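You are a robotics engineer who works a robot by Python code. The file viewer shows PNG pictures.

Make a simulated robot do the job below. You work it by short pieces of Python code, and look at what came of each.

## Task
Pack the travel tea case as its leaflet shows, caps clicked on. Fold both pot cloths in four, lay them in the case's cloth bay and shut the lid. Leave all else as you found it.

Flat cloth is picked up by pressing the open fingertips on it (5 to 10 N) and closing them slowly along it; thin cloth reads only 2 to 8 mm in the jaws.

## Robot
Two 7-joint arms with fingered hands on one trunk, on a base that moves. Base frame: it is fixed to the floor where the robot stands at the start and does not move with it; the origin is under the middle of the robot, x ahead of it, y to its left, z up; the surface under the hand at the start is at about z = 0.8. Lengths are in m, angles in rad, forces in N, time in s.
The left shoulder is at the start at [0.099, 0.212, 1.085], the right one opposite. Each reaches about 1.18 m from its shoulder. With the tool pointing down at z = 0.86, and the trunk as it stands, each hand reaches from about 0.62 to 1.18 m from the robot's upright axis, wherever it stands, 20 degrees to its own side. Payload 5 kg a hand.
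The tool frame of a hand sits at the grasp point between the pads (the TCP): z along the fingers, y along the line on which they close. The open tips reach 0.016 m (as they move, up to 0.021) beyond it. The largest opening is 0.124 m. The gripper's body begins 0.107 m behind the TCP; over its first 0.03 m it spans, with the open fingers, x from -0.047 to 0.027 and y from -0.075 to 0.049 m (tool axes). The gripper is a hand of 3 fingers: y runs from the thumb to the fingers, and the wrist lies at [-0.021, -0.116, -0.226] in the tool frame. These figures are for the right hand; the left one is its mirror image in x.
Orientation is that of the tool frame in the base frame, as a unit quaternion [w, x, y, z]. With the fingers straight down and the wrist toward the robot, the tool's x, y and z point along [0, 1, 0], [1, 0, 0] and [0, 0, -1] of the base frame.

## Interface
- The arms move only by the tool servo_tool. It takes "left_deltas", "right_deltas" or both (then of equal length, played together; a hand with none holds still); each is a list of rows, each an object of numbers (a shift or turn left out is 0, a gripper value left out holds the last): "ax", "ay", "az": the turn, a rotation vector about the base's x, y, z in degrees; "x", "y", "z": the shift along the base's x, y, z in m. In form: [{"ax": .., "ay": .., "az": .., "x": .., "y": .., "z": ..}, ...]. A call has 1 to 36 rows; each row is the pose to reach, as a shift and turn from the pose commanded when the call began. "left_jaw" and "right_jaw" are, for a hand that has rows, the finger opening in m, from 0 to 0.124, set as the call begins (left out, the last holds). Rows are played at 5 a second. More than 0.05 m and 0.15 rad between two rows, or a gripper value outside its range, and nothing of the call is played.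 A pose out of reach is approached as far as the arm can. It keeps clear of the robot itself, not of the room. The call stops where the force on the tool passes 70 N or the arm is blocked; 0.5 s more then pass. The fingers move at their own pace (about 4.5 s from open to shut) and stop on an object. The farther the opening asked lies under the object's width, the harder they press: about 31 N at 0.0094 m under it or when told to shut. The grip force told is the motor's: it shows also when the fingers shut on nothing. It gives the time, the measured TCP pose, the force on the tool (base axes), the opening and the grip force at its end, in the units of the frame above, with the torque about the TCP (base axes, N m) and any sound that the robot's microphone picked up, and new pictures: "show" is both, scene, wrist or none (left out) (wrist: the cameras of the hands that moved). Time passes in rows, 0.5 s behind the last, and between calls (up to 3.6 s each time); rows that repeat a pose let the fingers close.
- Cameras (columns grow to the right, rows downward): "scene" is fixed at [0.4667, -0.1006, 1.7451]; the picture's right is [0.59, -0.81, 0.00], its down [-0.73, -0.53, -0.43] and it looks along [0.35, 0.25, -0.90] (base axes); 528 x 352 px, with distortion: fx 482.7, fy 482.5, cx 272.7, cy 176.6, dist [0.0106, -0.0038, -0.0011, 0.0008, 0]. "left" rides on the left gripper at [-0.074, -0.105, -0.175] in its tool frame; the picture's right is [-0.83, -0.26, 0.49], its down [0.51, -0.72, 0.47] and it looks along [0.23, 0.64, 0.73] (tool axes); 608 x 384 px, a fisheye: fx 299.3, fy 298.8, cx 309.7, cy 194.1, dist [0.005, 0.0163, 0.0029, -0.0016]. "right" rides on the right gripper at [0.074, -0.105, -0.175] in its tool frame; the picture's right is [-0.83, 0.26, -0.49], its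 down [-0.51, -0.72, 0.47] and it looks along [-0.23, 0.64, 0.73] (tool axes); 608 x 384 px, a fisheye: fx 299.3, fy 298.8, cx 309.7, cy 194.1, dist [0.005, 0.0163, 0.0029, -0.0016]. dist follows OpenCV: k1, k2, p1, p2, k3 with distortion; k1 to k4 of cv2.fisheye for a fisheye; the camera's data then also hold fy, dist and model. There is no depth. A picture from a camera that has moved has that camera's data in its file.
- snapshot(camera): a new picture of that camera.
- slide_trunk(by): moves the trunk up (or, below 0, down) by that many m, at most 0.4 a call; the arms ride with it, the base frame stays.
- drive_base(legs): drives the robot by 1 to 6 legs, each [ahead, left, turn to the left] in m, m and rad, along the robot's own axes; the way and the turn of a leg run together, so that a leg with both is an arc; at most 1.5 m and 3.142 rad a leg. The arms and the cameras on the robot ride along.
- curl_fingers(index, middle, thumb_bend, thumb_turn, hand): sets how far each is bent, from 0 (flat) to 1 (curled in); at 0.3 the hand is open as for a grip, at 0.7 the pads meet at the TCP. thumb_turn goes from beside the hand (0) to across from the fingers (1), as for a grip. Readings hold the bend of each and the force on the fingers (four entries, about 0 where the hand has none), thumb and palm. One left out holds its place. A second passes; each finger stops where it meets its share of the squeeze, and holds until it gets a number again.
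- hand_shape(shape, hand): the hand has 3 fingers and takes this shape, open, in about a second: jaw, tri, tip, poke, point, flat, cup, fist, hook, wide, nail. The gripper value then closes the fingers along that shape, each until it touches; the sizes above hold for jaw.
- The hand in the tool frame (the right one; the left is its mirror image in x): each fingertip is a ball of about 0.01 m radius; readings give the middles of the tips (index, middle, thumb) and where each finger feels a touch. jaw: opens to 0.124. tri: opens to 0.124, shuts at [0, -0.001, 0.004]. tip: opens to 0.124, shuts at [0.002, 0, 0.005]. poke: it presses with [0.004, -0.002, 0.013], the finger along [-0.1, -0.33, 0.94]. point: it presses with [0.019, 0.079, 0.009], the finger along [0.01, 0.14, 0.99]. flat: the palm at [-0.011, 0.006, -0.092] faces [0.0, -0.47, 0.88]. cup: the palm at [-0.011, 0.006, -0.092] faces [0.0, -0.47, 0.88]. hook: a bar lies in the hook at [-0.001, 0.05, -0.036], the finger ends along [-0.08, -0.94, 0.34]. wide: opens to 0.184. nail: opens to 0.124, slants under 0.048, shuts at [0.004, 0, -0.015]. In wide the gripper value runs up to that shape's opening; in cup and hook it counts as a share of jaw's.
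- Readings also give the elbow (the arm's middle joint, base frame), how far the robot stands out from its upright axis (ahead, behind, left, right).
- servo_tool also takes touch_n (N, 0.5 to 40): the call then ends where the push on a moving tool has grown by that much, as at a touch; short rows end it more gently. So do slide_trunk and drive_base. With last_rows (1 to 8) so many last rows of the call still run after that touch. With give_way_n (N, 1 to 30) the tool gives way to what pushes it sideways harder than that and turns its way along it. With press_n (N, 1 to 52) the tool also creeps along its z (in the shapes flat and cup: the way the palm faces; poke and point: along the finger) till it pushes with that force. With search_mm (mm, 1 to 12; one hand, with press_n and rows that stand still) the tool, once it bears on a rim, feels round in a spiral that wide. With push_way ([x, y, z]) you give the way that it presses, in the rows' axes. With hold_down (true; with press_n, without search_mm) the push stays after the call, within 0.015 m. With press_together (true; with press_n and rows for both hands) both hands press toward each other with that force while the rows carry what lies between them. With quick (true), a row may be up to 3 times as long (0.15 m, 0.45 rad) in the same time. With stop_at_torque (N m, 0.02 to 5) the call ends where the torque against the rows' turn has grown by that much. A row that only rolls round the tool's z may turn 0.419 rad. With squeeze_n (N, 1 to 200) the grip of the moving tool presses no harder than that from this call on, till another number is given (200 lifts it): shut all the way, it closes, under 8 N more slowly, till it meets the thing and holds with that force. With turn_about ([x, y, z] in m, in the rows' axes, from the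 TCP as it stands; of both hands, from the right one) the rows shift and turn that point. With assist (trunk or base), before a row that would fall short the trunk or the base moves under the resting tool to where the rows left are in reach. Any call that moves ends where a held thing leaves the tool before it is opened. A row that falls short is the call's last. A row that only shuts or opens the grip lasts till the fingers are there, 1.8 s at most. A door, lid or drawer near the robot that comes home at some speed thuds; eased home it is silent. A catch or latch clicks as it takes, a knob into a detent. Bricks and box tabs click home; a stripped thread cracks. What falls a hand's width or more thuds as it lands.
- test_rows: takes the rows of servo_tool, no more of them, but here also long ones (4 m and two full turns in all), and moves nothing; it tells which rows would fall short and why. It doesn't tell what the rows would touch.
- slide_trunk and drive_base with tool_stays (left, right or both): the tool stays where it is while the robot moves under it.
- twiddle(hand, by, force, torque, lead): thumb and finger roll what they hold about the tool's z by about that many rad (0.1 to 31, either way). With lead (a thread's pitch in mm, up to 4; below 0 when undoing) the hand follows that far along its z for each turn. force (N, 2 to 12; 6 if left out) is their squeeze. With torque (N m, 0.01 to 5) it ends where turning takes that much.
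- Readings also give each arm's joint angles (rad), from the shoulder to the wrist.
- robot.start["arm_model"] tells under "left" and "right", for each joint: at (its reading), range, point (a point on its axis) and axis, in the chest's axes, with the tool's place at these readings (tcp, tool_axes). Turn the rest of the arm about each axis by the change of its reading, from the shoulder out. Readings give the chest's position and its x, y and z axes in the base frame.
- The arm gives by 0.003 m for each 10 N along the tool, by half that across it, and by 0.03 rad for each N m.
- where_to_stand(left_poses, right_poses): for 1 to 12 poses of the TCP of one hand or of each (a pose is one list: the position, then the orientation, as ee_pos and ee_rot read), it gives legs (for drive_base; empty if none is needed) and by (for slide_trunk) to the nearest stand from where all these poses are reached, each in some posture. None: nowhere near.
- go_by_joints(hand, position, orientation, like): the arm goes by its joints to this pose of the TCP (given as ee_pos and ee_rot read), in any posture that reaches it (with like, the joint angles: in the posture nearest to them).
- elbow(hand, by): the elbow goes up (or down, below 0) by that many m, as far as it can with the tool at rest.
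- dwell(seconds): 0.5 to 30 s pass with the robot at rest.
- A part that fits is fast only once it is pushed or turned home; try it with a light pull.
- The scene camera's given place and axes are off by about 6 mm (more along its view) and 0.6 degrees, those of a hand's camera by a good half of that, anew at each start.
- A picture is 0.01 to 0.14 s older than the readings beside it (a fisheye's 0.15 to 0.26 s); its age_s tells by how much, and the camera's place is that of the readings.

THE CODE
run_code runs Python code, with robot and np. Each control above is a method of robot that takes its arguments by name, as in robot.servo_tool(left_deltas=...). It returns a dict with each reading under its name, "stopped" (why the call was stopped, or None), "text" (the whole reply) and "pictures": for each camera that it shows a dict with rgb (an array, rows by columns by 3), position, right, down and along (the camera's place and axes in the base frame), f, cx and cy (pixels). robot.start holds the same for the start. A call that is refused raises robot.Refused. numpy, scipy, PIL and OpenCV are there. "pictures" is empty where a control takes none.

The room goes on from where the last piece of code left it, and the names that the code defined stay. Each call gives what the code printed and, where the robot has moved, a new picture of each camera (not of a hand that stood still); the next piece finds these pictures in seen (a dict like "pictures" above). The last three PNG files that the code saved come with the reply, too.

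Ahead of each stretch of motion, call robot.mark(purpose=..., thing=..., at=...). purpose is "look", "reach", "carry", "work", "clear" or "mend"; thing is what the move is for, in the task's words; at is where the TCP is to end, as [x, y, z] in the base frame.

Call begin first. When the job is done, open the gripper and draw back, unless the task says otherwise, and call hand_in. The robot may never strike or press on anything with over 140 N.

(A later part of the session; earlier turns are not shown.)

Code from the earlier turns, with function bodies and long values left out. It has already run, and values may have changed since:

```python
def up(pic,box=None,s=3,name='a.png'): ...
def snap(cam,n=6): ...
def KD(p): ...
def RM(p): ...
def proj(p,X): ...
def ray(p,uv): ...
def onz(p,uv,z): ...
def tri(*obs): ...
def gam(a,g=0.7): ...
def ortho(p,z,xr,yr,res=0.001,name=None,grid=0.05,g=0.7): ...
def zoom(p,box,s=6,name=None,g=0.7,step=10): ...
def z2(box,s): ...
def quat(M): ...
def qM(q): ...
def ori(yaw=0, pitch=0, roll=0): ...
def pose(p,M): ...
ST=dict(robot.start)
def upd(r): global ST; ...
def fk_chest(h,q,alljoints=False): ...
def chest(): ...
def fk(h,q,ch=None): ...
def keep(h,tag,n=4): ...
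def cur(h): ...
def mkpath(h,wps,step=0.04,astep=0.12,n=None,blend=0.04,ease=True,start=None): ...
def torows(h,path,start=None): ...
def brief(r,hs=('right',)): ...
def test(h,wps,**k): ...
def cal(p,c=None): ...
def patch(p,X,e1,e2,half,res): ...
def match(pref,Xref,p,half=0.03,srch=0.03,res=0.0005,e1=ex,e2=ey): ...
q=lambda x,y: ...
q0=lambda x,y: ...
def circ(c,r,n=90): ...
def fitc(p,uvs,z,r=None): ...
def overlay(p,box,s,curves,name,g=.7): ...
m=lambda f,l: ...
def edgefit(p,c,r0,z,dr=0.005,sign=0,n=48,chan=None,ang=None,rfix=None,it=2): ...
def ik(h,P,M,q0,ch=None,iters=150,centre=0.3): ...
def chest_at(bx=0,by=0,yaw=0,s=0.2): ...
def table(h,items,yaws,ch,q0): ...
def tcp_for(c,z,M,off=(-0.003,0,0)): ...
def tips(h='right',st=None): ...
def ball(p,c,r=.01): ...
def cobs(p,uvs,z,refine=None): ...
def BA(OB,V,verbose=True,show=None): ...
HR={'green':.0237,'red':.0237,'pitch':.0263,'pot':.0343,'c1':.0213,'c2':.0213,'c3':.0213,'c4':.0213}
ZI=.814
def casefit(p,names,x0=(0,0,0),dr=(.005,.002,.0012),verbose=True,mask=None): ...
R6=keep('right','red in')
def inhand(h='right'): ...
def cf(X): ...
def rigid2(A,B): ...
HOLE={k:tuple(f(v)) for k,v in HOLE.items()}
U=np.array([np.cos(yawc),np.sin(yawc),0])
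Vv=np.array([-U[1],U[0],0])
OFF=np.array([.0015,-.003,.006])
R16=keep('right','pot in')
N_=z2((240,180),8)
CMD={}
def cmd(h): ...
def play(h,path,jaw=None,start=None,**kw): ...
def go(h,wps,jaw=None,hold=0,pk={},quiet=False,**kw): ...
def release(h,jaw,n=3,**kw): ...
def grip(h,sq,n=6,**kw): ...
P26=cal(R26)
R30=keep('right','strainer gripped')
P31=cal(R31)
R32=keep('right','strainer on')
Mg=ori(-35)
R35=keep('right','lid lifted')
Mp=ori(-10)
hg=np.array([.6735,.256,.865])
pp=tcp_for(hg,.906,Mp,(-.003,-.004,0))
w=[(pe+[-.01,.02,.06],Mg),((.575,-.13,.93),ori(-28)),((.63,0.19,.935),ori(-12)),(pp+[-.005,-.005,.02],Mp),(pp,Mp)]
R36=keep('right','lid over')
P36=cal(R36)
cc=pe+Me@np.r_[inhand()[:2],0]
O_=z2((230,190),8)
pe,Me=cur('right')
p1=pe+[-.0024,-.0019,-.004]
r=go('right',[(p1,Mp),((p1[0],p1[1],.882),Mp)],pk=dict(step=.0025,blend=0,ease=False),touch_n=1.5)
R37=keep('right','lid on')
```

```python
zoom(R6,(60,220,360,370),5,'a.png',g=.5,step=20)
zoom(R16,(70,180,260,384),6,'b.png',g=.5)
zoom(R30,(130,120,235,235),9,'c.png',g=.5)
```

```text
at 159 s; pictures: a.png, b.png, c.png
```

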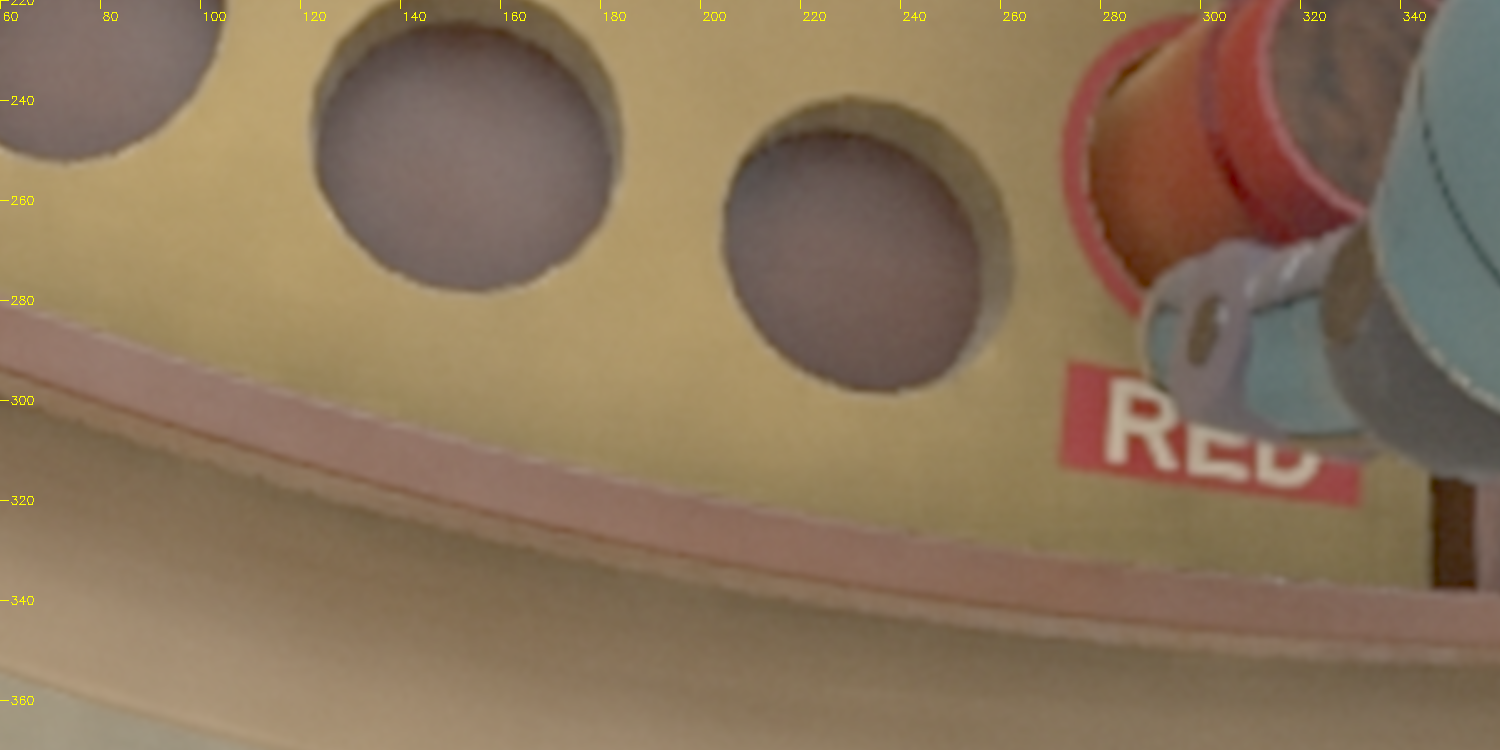

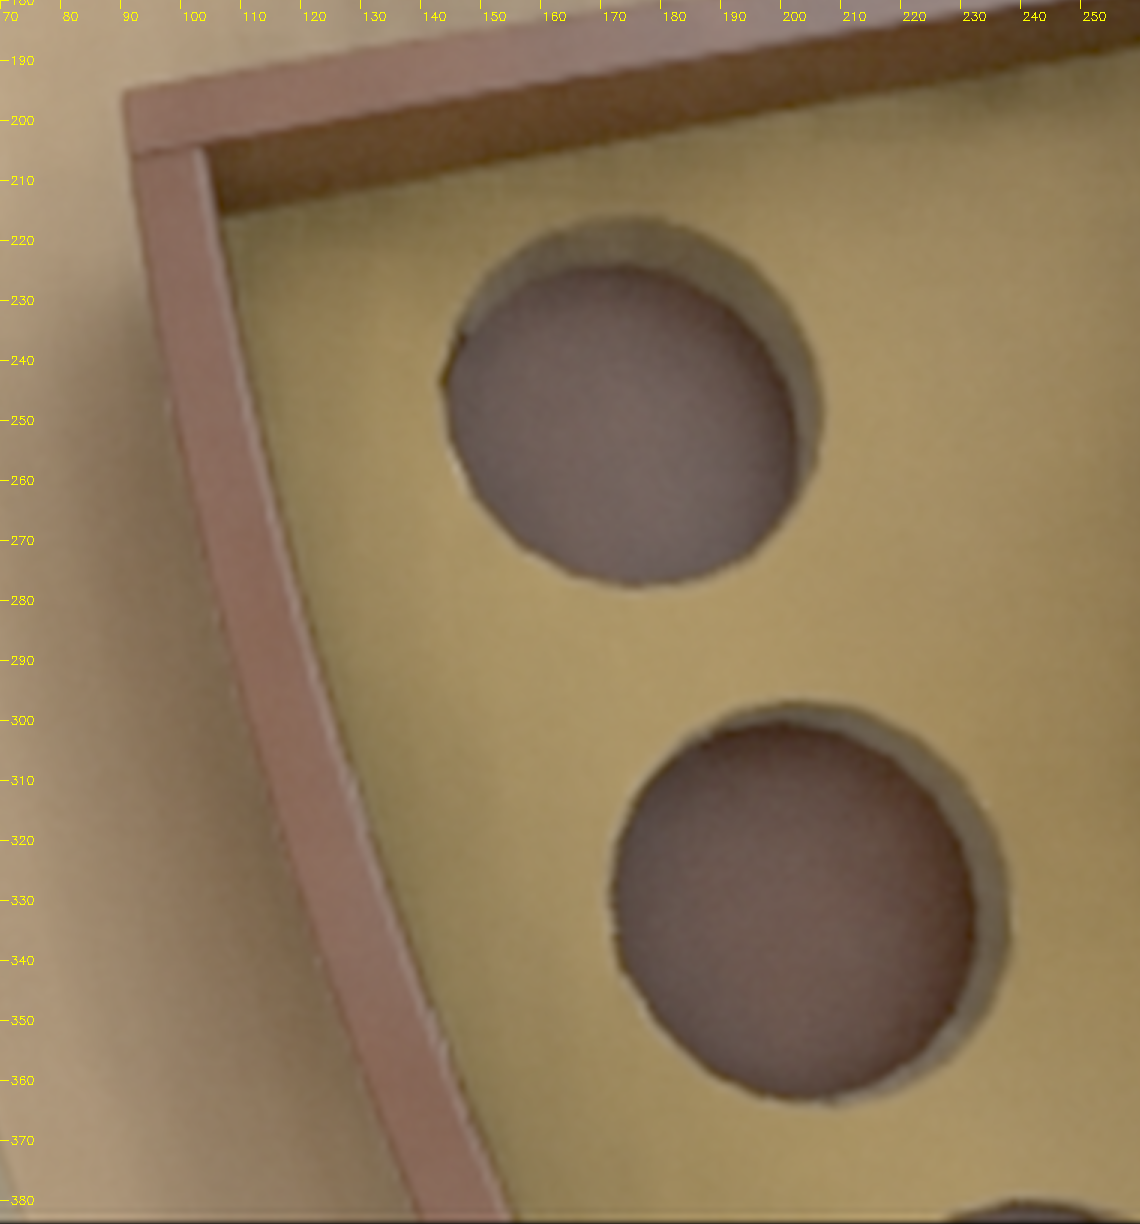

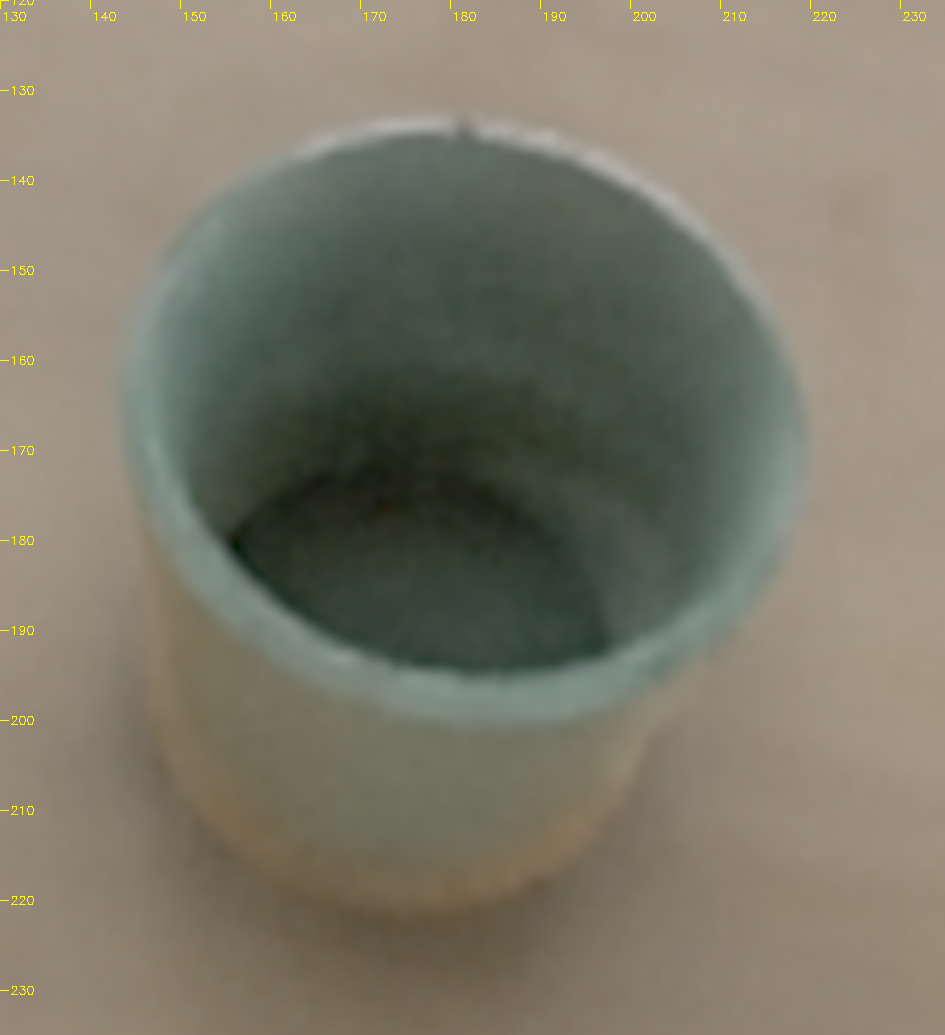

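```python
P16=cal(R16);P30=cal(R30);b_=z2((70,180),6);c_=z2((130,120),9)
h1=edgefit(P16,np.array(HOLE['c1'])+OFF[:2],.0213,.8195,.002,sign=1)[0];print(h1)
for nm,u in(('in corner',(205,147)),('out corner',(122,92)),('in',(515,1215)),('out',(422,1215))):
    X=onz(P16,b_(*u),.838);print(nm,X.round(4),((X-h1)@U).round(4),((X-h1)@Vv).round(4))
X=onz(P16,b_(600,135),.8195);print('left wall foot',((X-h1)@Vv).round(4))
rim=m(c_,[(120,390),(160,255),(290,150),(440,115),(620,160),(760,300),(808,450),(770,580),(650,690),(510,722),(330,690),(185,580)])
bs=m(c_,[(147,680),(175,780),(280,875),(420,915),(550,880),(630,790)])
for z in(.839,.841,.843):print(fitc(P30,rim,z))
for z in(.799,.801):print(fitc(P30,bs,z))
# left arm reach to the far left cup
def mirror_ok(h,P,M,ch,seeds):
    best=None
    for q0 in seeds:
        qq,e,mg=ik(h,P,M,q0,ch,80)
        if e<.003 and (best is None or mg.min()>best[0]):best=(mg.min().round(2),mg.argmin()+1,qq.round(2))
    return best
print(ST['left_joint angles'],ST['left_ee_pos'])
for stand in((0,0,0,.2),(0,.2,0,.2),(0,.3,-10,.15),(0,.35,-25,.15)):
    print(stand);table('left',[('cupL',(.984,.278,.835)),('c1',(.585,.303,.85))],[-90,-75,-60,-45,-30,-10,10,30],chest_at(*stand),ST['left_joint angles'])
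```

```text
[0.5858 0.3044 0.8195]
in corner [0.5497 0.3398 0.838 ] -0.041 0.0296
out corner [0.5432 0.3486 0.838 ] -0.0488 0.0373
in [0.5337 0.2367 0.838 ] -0.0413 -0.0747
out [0.5265 0.2405 0.838 ] -0.049 -0.0721
left wall foot 0.0314
(array([ 0.8541, -0.3354,  0.839 ]), np.float64(0.0236), np.float64(0.4))
(array([ 0.8528, -0.3351,  0.841 ]), np.float64(0.0233), np.float64(0.4))
(array([ 0.8514, -0.3349,  0.843 ]), np.float64(0.0229), np.float64(0.4))
(array([ 0.855 , -0.3361,  0.799 ]), np.float64(0.0205), np.float64(0.3))
(array([ 0.854 , -0.3359,  0.801 ]), np.float64(0.0203), np.float64(0.3))
[1.471, 0.981, -0.375, 1.738, 1.058, -1.763, 0.353] [0.7311, 0.4592, 1.2603]
(0, 0, 0, 0.2)
            -90    -75    -60    -45    -30    -10     10     30
cupL         --     --     -- 0.58/4 0.78/4 0.84/2 0.82/2 0.75/6
c1       0.55/6 0.61/4 0.53/4 0.45/4 0.38/4 0.31/4 0.27/4 0.27/4
(0, 0.2, 0, 0.2)
            -90    -75    -60    -45    -30    -10     10     30
cupL         --     -- 0.45/4 0.60/2 0.63/2 0.63/2 0.60/2 0.53/2
c1       0.58/4 0.50/4 0.43/4 0.36/4 0.31/4 0.27/4 0.28/4 0.07/6
(0, 0.3, -10, 0.15)
            -90    -75    -60    -45    -30    -10     10     30
cupL     0.27/4 0.65/4 0.73/2 0.76/2 0.77/2 0.76/2 0.64/6 0.47/6
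c1       0.43/4 0.36/4 0.29/4 0.23/4 0.19/4 0.18/4 0.12/6 0.12/6
(0, 0.35, -25, 0.15)
            -90    -75    -60    -45    -30    -10     10     30
cupL     0.60/6 0.73/6 0.82/6 0.86/6 0.84/6 0.73/6 0.56/6 0.38/6
c1       0.33/4 0.25/4 0.19/4 0.14/4 0.11/4 0.10/4 0.08/6 0.11/6
at 159 s; pictures: none, as the robot has not moved
```

```python
robot.mark(purpose='clear',thing='teapot lid',at=[0.665,0.24,0.925])
pe,Me=cmd('right')
r=play('right',[(pe+[0,0,.0005],Mp),(pe+[0,0,.001],Mp),(pe+[0,0,.003],Mp)],jaw=.03)
pe,Me=cmd('right');Mg=ori(-78);cA=(.474,-.204)
pg=tcp_for(cA,.876,Mg,(-.0035,0,0))
w=[(pe+[0,0,.035],Mp),((.62,.10,.925),ori(-25)),((.54,-.13,.915),ori(-65)),(pg+[0.005,0,.018],Mg),(pg,Mg)]
t=test('right',w,step=.045,blend=.035)
if 'every row' in t['text']:
    path=mkpath('right',w,step=.045,blend=.03,start=cmd('right'))
    robot.mark(purpose='reach',thing='tea cup',at=[.477,-.203,.841])
    r=play('right',path+path[-1:],jaw=.064);brief(r)
    R38=keep('right','cupA above');P38=cal(R38);S10=keep('scene','lid on',8)
    print(edgefit(P38,cA,.021,.840,.004,sign=1,ang=(-150,60)))
    overlay(P38,(220,170,380,340),6,[circ((*cA,.840),.0234),circ((*cA,.80),.0203)],'a.png',g=.55);zoom(S10,(90,150,310,352),5,'c.png')
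```

```text
15 every row is in reach
right fingertips at the last pose, as now bent (base frame): [[0.49, -0.222, 0.871], [0.466, -0.227, 0.871], [0.471, -0.175, 0.872]]
t 164.1 stopped: None
  right pos [0.4768, -0.204, 0.876] rot [-0.002, 0.994, 0.106, -0.002] F [-0.1, -0.2, 0.0] T [0.04, -0.01, 0.01] w 0.0637 grip 0.1 ff [0.0, 0.0, 0.0, 0.0, 0.0, 0.0] q [2.0, 0.717, -2.103, 2.328, -1.988, 1.827, -0.106]
  > right joints allow a turn about the tool's z of: [3.665, -0.873]
(array([ 0.4734, -0.2047,  0.84  ]), 0.0211, 0.17)
at 164 s; pictures: scene, right, a.png, c.png
```

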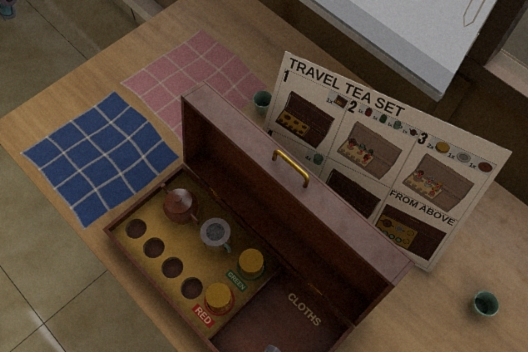

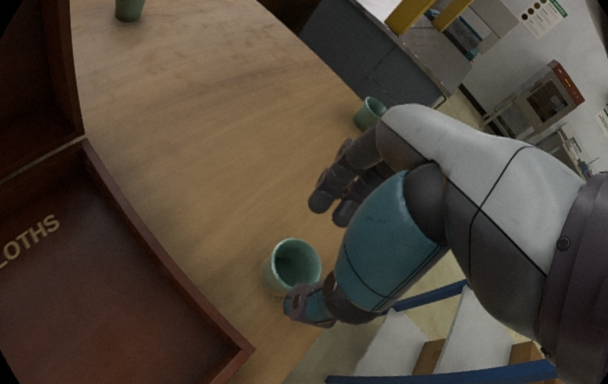

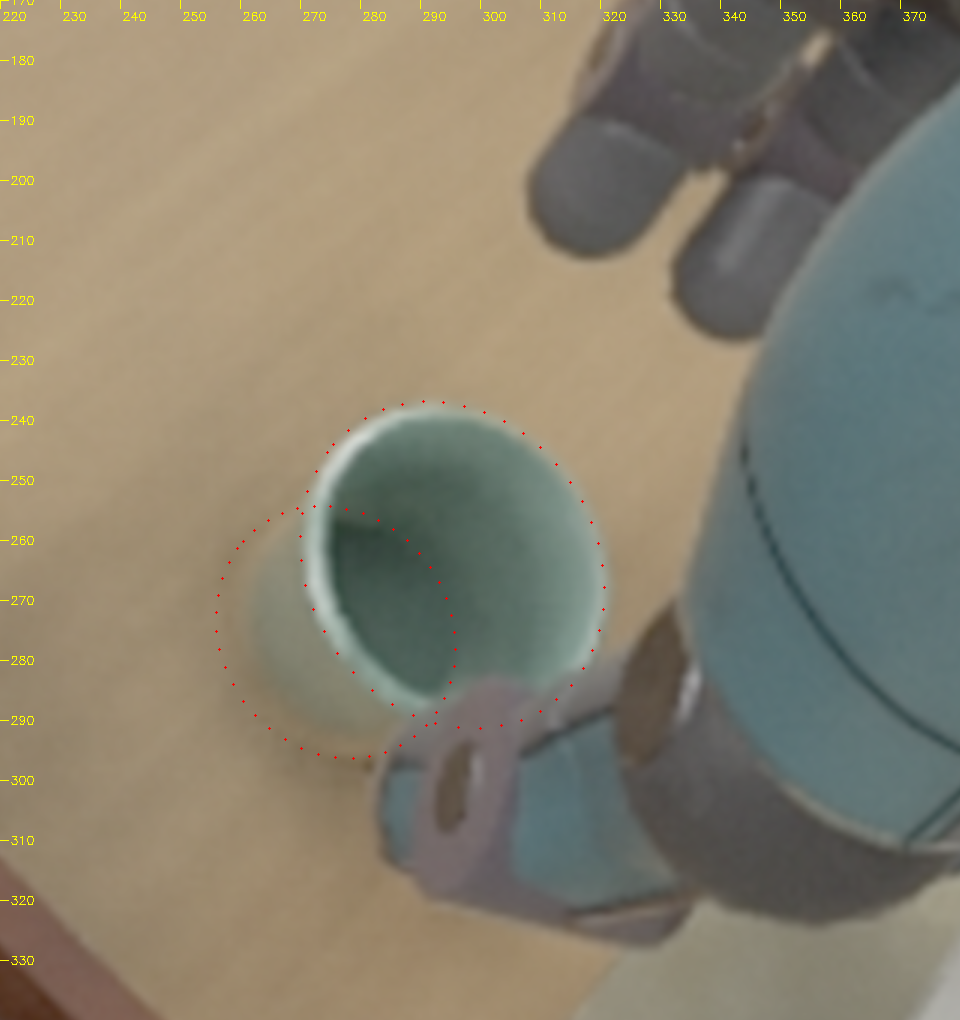

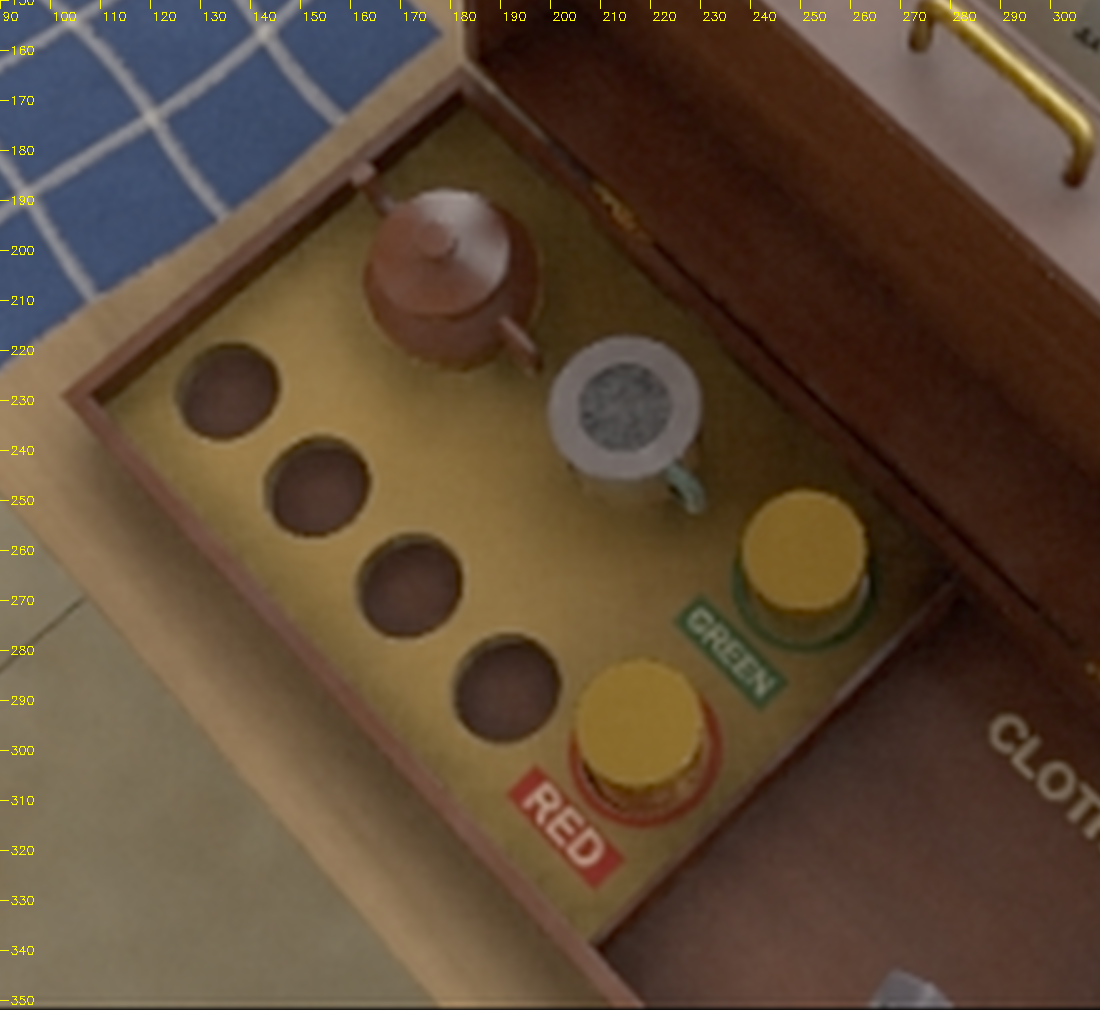

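```python
def cup_pick(c,Mg,z=.8405):
    pg=tcp_for(c,z,Mg,(-.0035,0,0))
    r=go('right',[(pg+[0,0,.02],Mg),(pg,Mg)],jaw=0.058,pk=dict(step=.015,blend=.008),quiet=True)
    r=grip('right',8,n=6);print(r['right_ee_pos'],inhand());return pg
pg=cup_pick((.4734,-.2047),Mg)
Mp=ori(-6);hg=np.array([*HOLE['c4'],ZI])+OFF
pp=tcp_for(hg,.873,Mp,(-.003,-.001,0))
w=[(pg+[0.003,0,.065],Mg),((.545,-.10,.925),ori(-60)),(pp+[0,-.03,.052],ori(-15)),(pp+[0,0,.03],Mp),(pp,Mp)]
t=test('right',w,step=.04,blend=.03)
if 'every row' in t['text'] and .03<ST['right_width']<.045:
    robot.mark(purpose='carry',thing='tea cup',at=[0.56,0.136,0.849])
    r=go('right',w,pk=dict(step=.038,blend=.03),hold=1)
    R39=keep('right','cup over c4');P39=cal(R39)
    Tc=casefit(P39,['c1','c2','c3'],OFF,dr=(.003,.0012));print(Tc([*HOLE['c4'],ZI]))
    pe,Me=cur('right');cc=pe+Me@np.r_[inhand()[:2],0];print(cc,hg)
    overlay(P39,(240,180,380,330),8,[Tc(circ((*HOLE[k],ZI),HR[k])) for k in HR],'a.png',g=.55);
```

```text
grip w 0.0374 force 7.3 [4.3, 2.2, 0.0, 0.0, 6.8, 0.0] [[0.0059, 0.0208, 0.0034], [-0.012, 0.0196, 0.0046], [-0.0003, -0.0226, 0.0026]] [0.1, 0.1, 0.2] None
[0.4765, -0.2043, 0.8407] [-0.00349346 -0.00072782  0.03085933]
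16 every row is in reach
right fingertips at the last pose, as now bent (base frame): [[0.588, 0.142, 0.868], [0.586, 0.117, 0.868], [0.529, 0.139, 0.869]]
t 172.0 stopped: None
  right pos [0.5594, 0.136, 0.873] rot [0.001, 0.743, 0.67, -0.001] F [-0.1, -0.1, -0.3] T [0.04, -0.01, 0.01] w 0.0365 grip 7.7 ff [4.5, 2.6, 0.1, 0.0, 7.6, 0.1] q [2.065, 0.148, -2.08, 2.044, -2.307, 1.429, -0.944]
  > right_touch: [[0.0061, 0.0213, 0.0034], [-0.0133, 0.0214, 0.0041], [-0.0007, -0.0218, 0.0023]]
  > right joints allow a turn about the tool's z of: [4.712, -1.92]
casefit mm [ 2.2 -2.2  6.4] deg [-0.74 -1.67 -0.51] n 120 med 0.4
[0.55910741 0.1341501  0.81968805]
[0.55831605 0.13260016 0.87300976] [0.55879625 0.1329564  0.82      ]
at 172 s; pictures: scene, right, a.png
```

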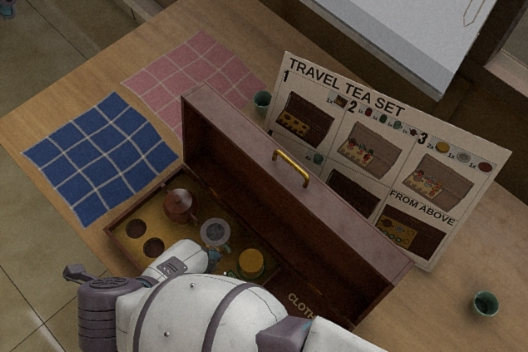

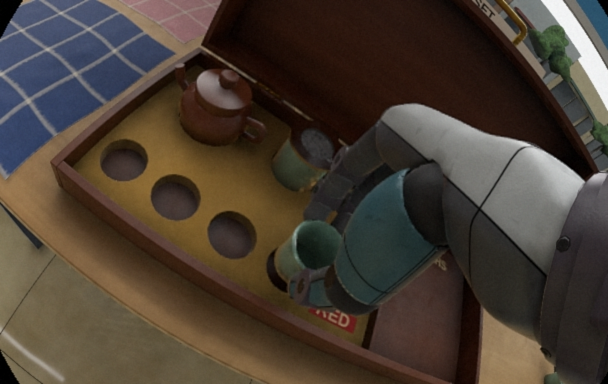

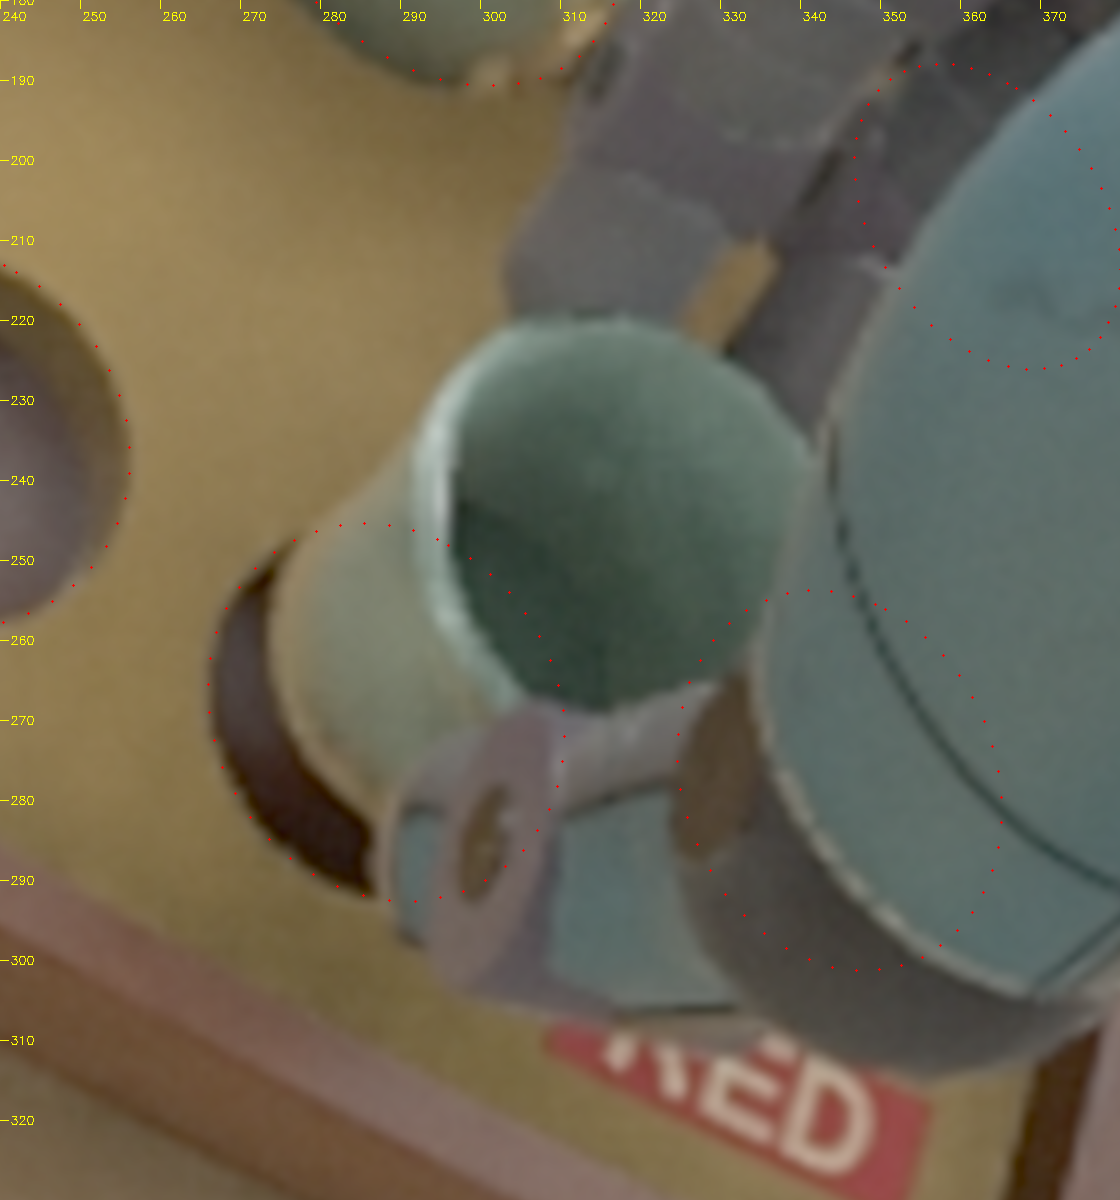

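```python
print('hole',fitc(P39,m(N_,[(275,552),(228,605),(210,690),(225,770),(270,840),(320,878),(372,897)]),.8197,.0213))
rim=m(N_,[(805,440),(750,375),(690,335),(620,313),(520,318),(450,370),(415,450),(415,560),(445,650),(485,700)])
for dz in(-.003,-.001,.001):print('rim',dz,fitc(P39,rim,pe[2]+dz))
bs=m(N_,[(280,565),(267,635),(277,710),(310,780),(360,838)])
for dz in(-.043,-.041,-.039):print('base',dz,fitc(P39,bs,pe[2]+dz,.0203))
```

```text
hole (array([0.5589, 0.1342, 0.8197]), 0.0213, np.float64(0.2))
rim -0.003 (array([0.5613, 0.1335, 0.87  ]), np.float64(0.0241), np.float64(0.3))
rim -0.001 (array([0.5601, 0.1345, 0.872 ]), np.float64(0.0239), np.float64(0.3))
rim 0.001 (array([0.5589, 0.1355, 0.874 ]), np.float64(0.0236), np.float64(0.3))
base -0.043 (array([0.5602, 0.1336, 0.83  ]), 0.0203, np.float64(0.7))
base -0.041 (array([0.5594, 0.1342, 0.832 ]), 0.0203, np.float64(0.6))
base -0.039 (array([0.5585, 0.1348, 0.834 ]), 0.0203, np.float64(0.6))
at 172 s; pictures: none, as the robot has not moved
```

```python
CMD['right']=None
pe,Me=cur('right');p1=pe+[-.0003,0,-.005]
r=go('right',[(p1,Mp),((p1[0],p1[1],.844),Mp)],pk=dict(step=.004,blend=0,ease=False),touch_n=2.5)
R40=keep('right','cup in c4');zoom(R40,(240,180,380,330),7,'a.png',g=.55);
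```

```text
t 174.2 stopped: stopped in row 8 (right hand): the force on the tool changed by as much as was asked; the commanded pose now lies on the row's line, as far along as the tool got
  right pos [0.5591, 0.1355, 0.8497] rot [0.0, 0.743, 0.67, -0.001] F [-1.6, -0.1, -0.4] T [0.05, 0.02, 0.0] w 0.0365 grip 8.0 ff [4.2, 2.1, 0.1, 0.0, 8.1, 0.0] q [1.993, 0.161, -2.072, 2.021, -2.363, 1.45, -0.963]
  > right_touch: [[0.0062, 0.0209, 0.0039], [-0.0135, 0.0204, 0.0041], [0.0001, -0.0226, 0.0035]]
  > right joints allow a turn about the tool's z of: [4.712, -1.92]
  > stopped in row 8 (right hand): the force on the tool changed by as much as was asked; the commanded pose now lies on the row's line, as far along as the tool got
at 174 s; pictures: scene, right, a.png
```

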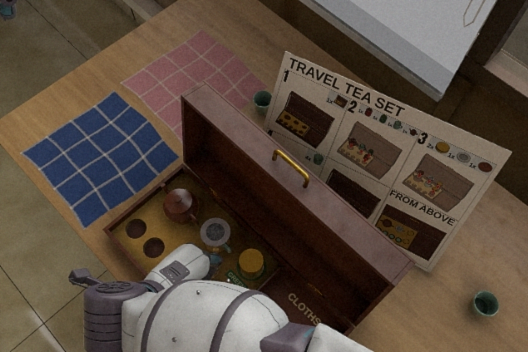

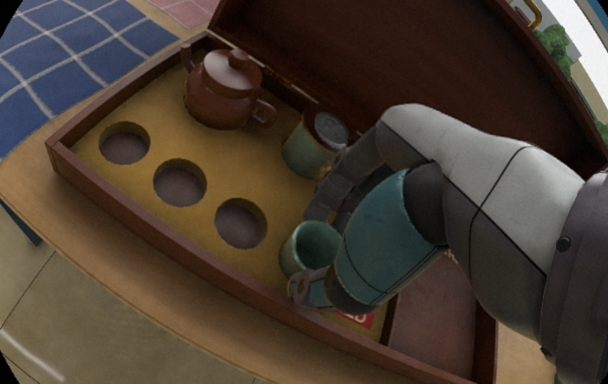

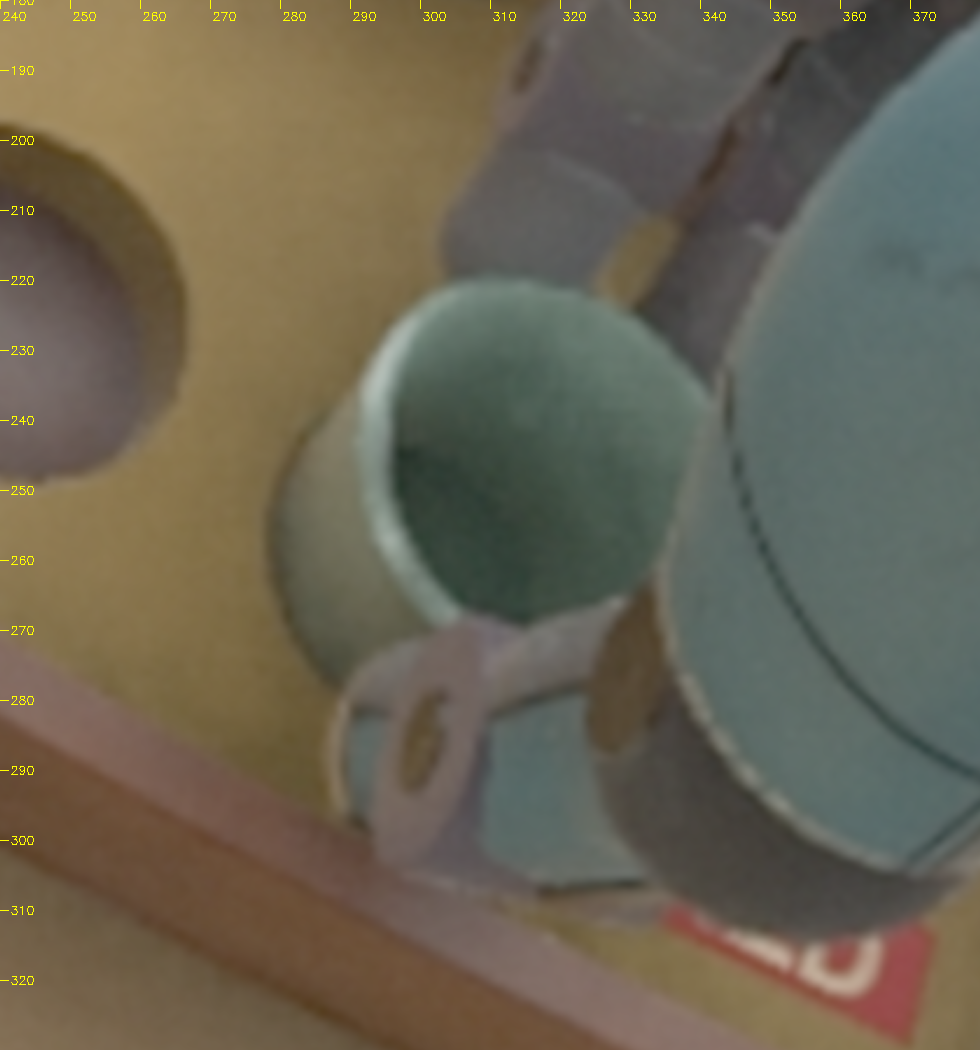

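```python
def cup_release(h,Mp):
    pe,Me=cmd(h);ty=Me[:,1]
    r=play(h,[(pe+.0003*ty,Mp),(pe+.001*ty+[0,0,.001],Mp),(pe+.001*ty+[0,0,.006],Mp),(pe+.001*ty+[0,0,.022],Mp)],jaw=.047)
    print('released',r['stopped'],r[h+'_contact_force'],r[h+'_finger forces'],[l for l in r['text'].split('\n') if 'heard' in l])
robot.mark(purpose='clear',thing='tea cup',at=[0.56,0.136,0.9])
cup_release('right',Mp)
pe,Me=cmd('right');Mg=ori(-55);cB=(.4935,-.4965)
pg=tcp_for(cB,.876,Mg,(-.0035,0,0))
w=[(pe+[0,0,.04],Mp),((.56,-.1,.915),ori(-35)),((.53,-.40,.905),ori(-55)),(pg+[0.002,0.005,.018],Mg),(pg,Mg)]
t=test('right',w,step=.045,blend=.035)
if 'every row' in t['text']:
    path=mkpath('right',w,step=.045,blend=.03,start=cmd('right'))
    robot.mark(purpose='reach',thing='second tea cup',at=[.496,-.495,.841])
    r=play('right',path+path[-1:],jaw=.062);brief(r)
    R41=keep('right','cupB above');P41=cal(R41);S11=keep('scene','cup c4',8)
    print(edgefit(P41,cB,.021,.840,.004,sign=1,ang=(-130,80)))
    overlay(P41,(220,170,380,340),6,[circ((*cB,.840),.0234),circ((*cB,.80),.0203)],'a.png',g=.55);zoom(S11,(90,150,310,352),5,'c.png')
```

```text
released None [-0.3, -0.2, -0.3] [0.0, 0.0, 0.0, 0.0, 0.0, 0.0] []
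18 every row is in reach
right fingertips at the last pose, as now bent (base frame): [[0.523, -0.516, 0.871], [0.502, -0.531, 0.871], [0.476, -0.466, 0.872]]
t 179.8 stopped: None
  right pos [0.4963, -0.4946, 0.8757] rot [-0.003, 0.954, 0.301, 0.003] F [-0.1, -0.3, -0.1] T [0.05, -0.03, 0.02] w 0.0592 grip 0.0 ff [0.1, 0.1, 0.0, 0.1, 0.0, 0.0] q [2.068, 1.539, -2.154, 2.295, -2.545, 1.398, -1.189]
  > right joints allow a turn about the tool's z of: [4.712, -1.222]
(array([ 0.4924, -0.4951,  0.84  ]), 0.0214, 0.15)
at 180 s; pictures: scene, right, a.png, c.png
```

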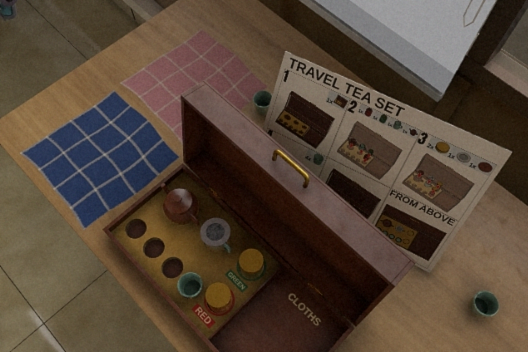

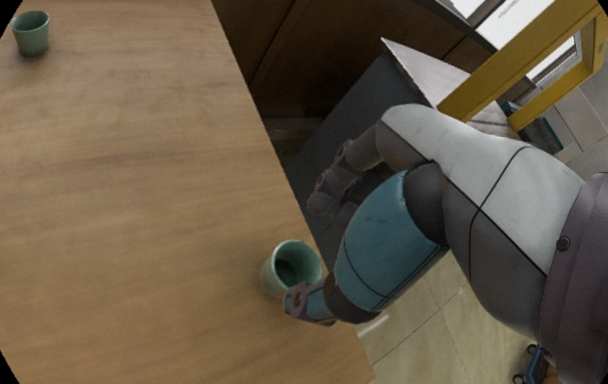

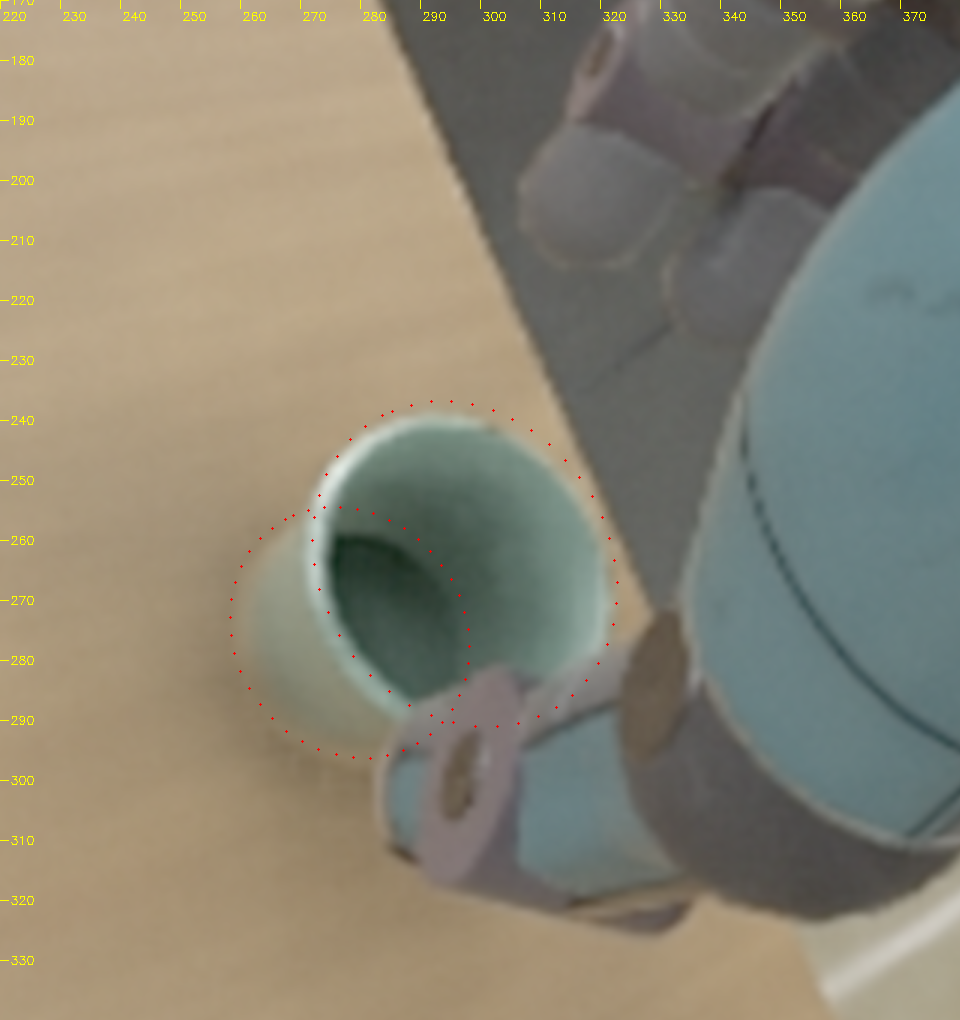

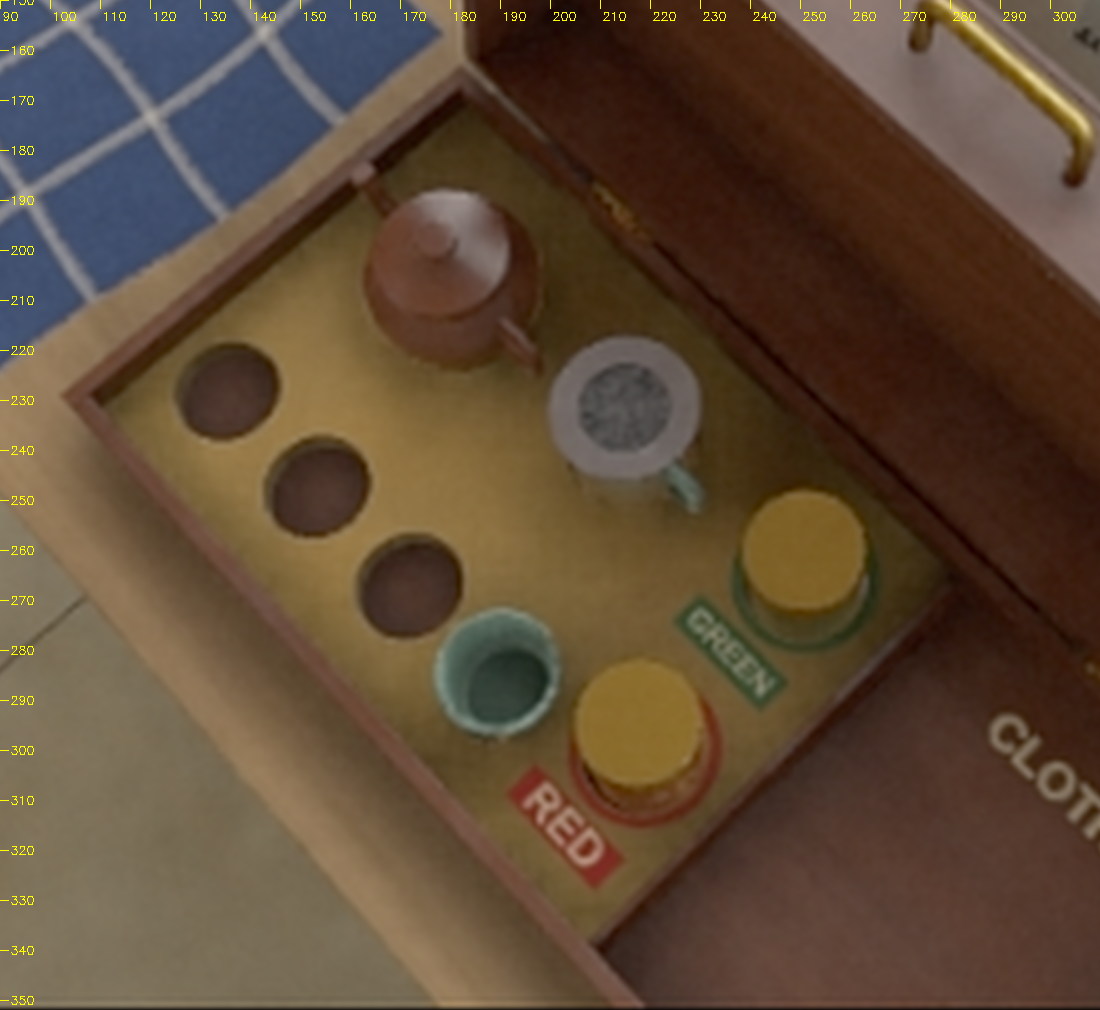

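```python
pg=cup_pick((.4924,-.4951),Mg)
OFC=np.array([.0016,-.0018,.0057])
Mp=ori(-8);hg=np.array([*HOLE['c3'],ZI])+OFC
pp=np.array([hg[0]-.0002,hg[1]+.0015,.873])
w=[(pg+[0.003,0,.065],Mg),((.555,-.12,.925),ori(-40)),(pp+[0,-.04,.052],ori(-12)),(pp+[0,0,.03],Mp),(pp,Mp)]
t=test('right',w,step=.04,blend=.03)
if 'every row' in t['text'] and .03<ST['right_width']<.045:
    robot.mark(purpose='carry',thing='second tea cup',at=[0.567,0.192,0.849])
    r=go('right',w,pk=dict(step=.042,blend=.03),hold=1)
    R42=keep('right','cup over c3');P42=cal(R42)
    pe,Me=cur('right');cc=pe+Me@np.r_[inhand()[:2],0];print(cc,hg)
    print(edgefit(P42,hg,.0213,.8197,.002,sign=1,ang=(75,165),rfix=.0213),edgefit(P42,cc,.021,pe[2],.003,sign=1,ang=(10,160)))
    overlay(P42,(240,180,380,330),8,[circ((*HOLE[k],ZI),HR[k])+OFC for k in HR],'a.png',g=.55);
```

```text
grip w 0.0387 force 7.6 [4.6, 2.5, 0.1, 0.0, 7.4, 0.0] [[0.0054, 0.0218, 0.0037], [-0.013, 0.0212, 0.0043], [-0.0013, -0.0233, 0.0031]] [0.1, -0.1, 0.0] None
[0.4957, -0.4929, 0.8406] [-0.00354633 -0.00057388  0.03083987]
22 every row is in reach
right fingertips at the last pose, as now bent (base frame): [[0.596, 0.197, 0.868], [0.592, 0.173, 0.868], [0.536, 0.196, 0.87]]
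t 188.3 stopped: None
  right pos [0.5676, 0.1931, 0.8729] rot [-0.003, 0.753, 0.657, 0.003] F [0.1, -0.3, -0.2] T [0.07, 0.03, 0.03] w 0.0384 grip 7.9 ff [4.3, 2.1, 0.1, 0.0, 6.9, 0.0] q [1.906, 0.099, -1.92, 1.922, -2.344, 1.56, -1.042]
  > right_touch: [[0.005, 0.0213, 0.0043], [-0.0133, 0.0201, 0.0033], [-0.0016, -0.0233, 0.0038]]
  > right joints allow a turn about the tool's z of: [4.538, -1.745]
[0.56650973 0.18966956 0.87287031] [0.56742263 0.19069507 0.8197    ]
(array([0.5687, 0.1896, 0.8197]), 0.0213, 0.13) (array([0.5682, 0.1922, 0.8729]), 0.0199, 0.23)
at 188 s; pictures: scene, right, a.png
```

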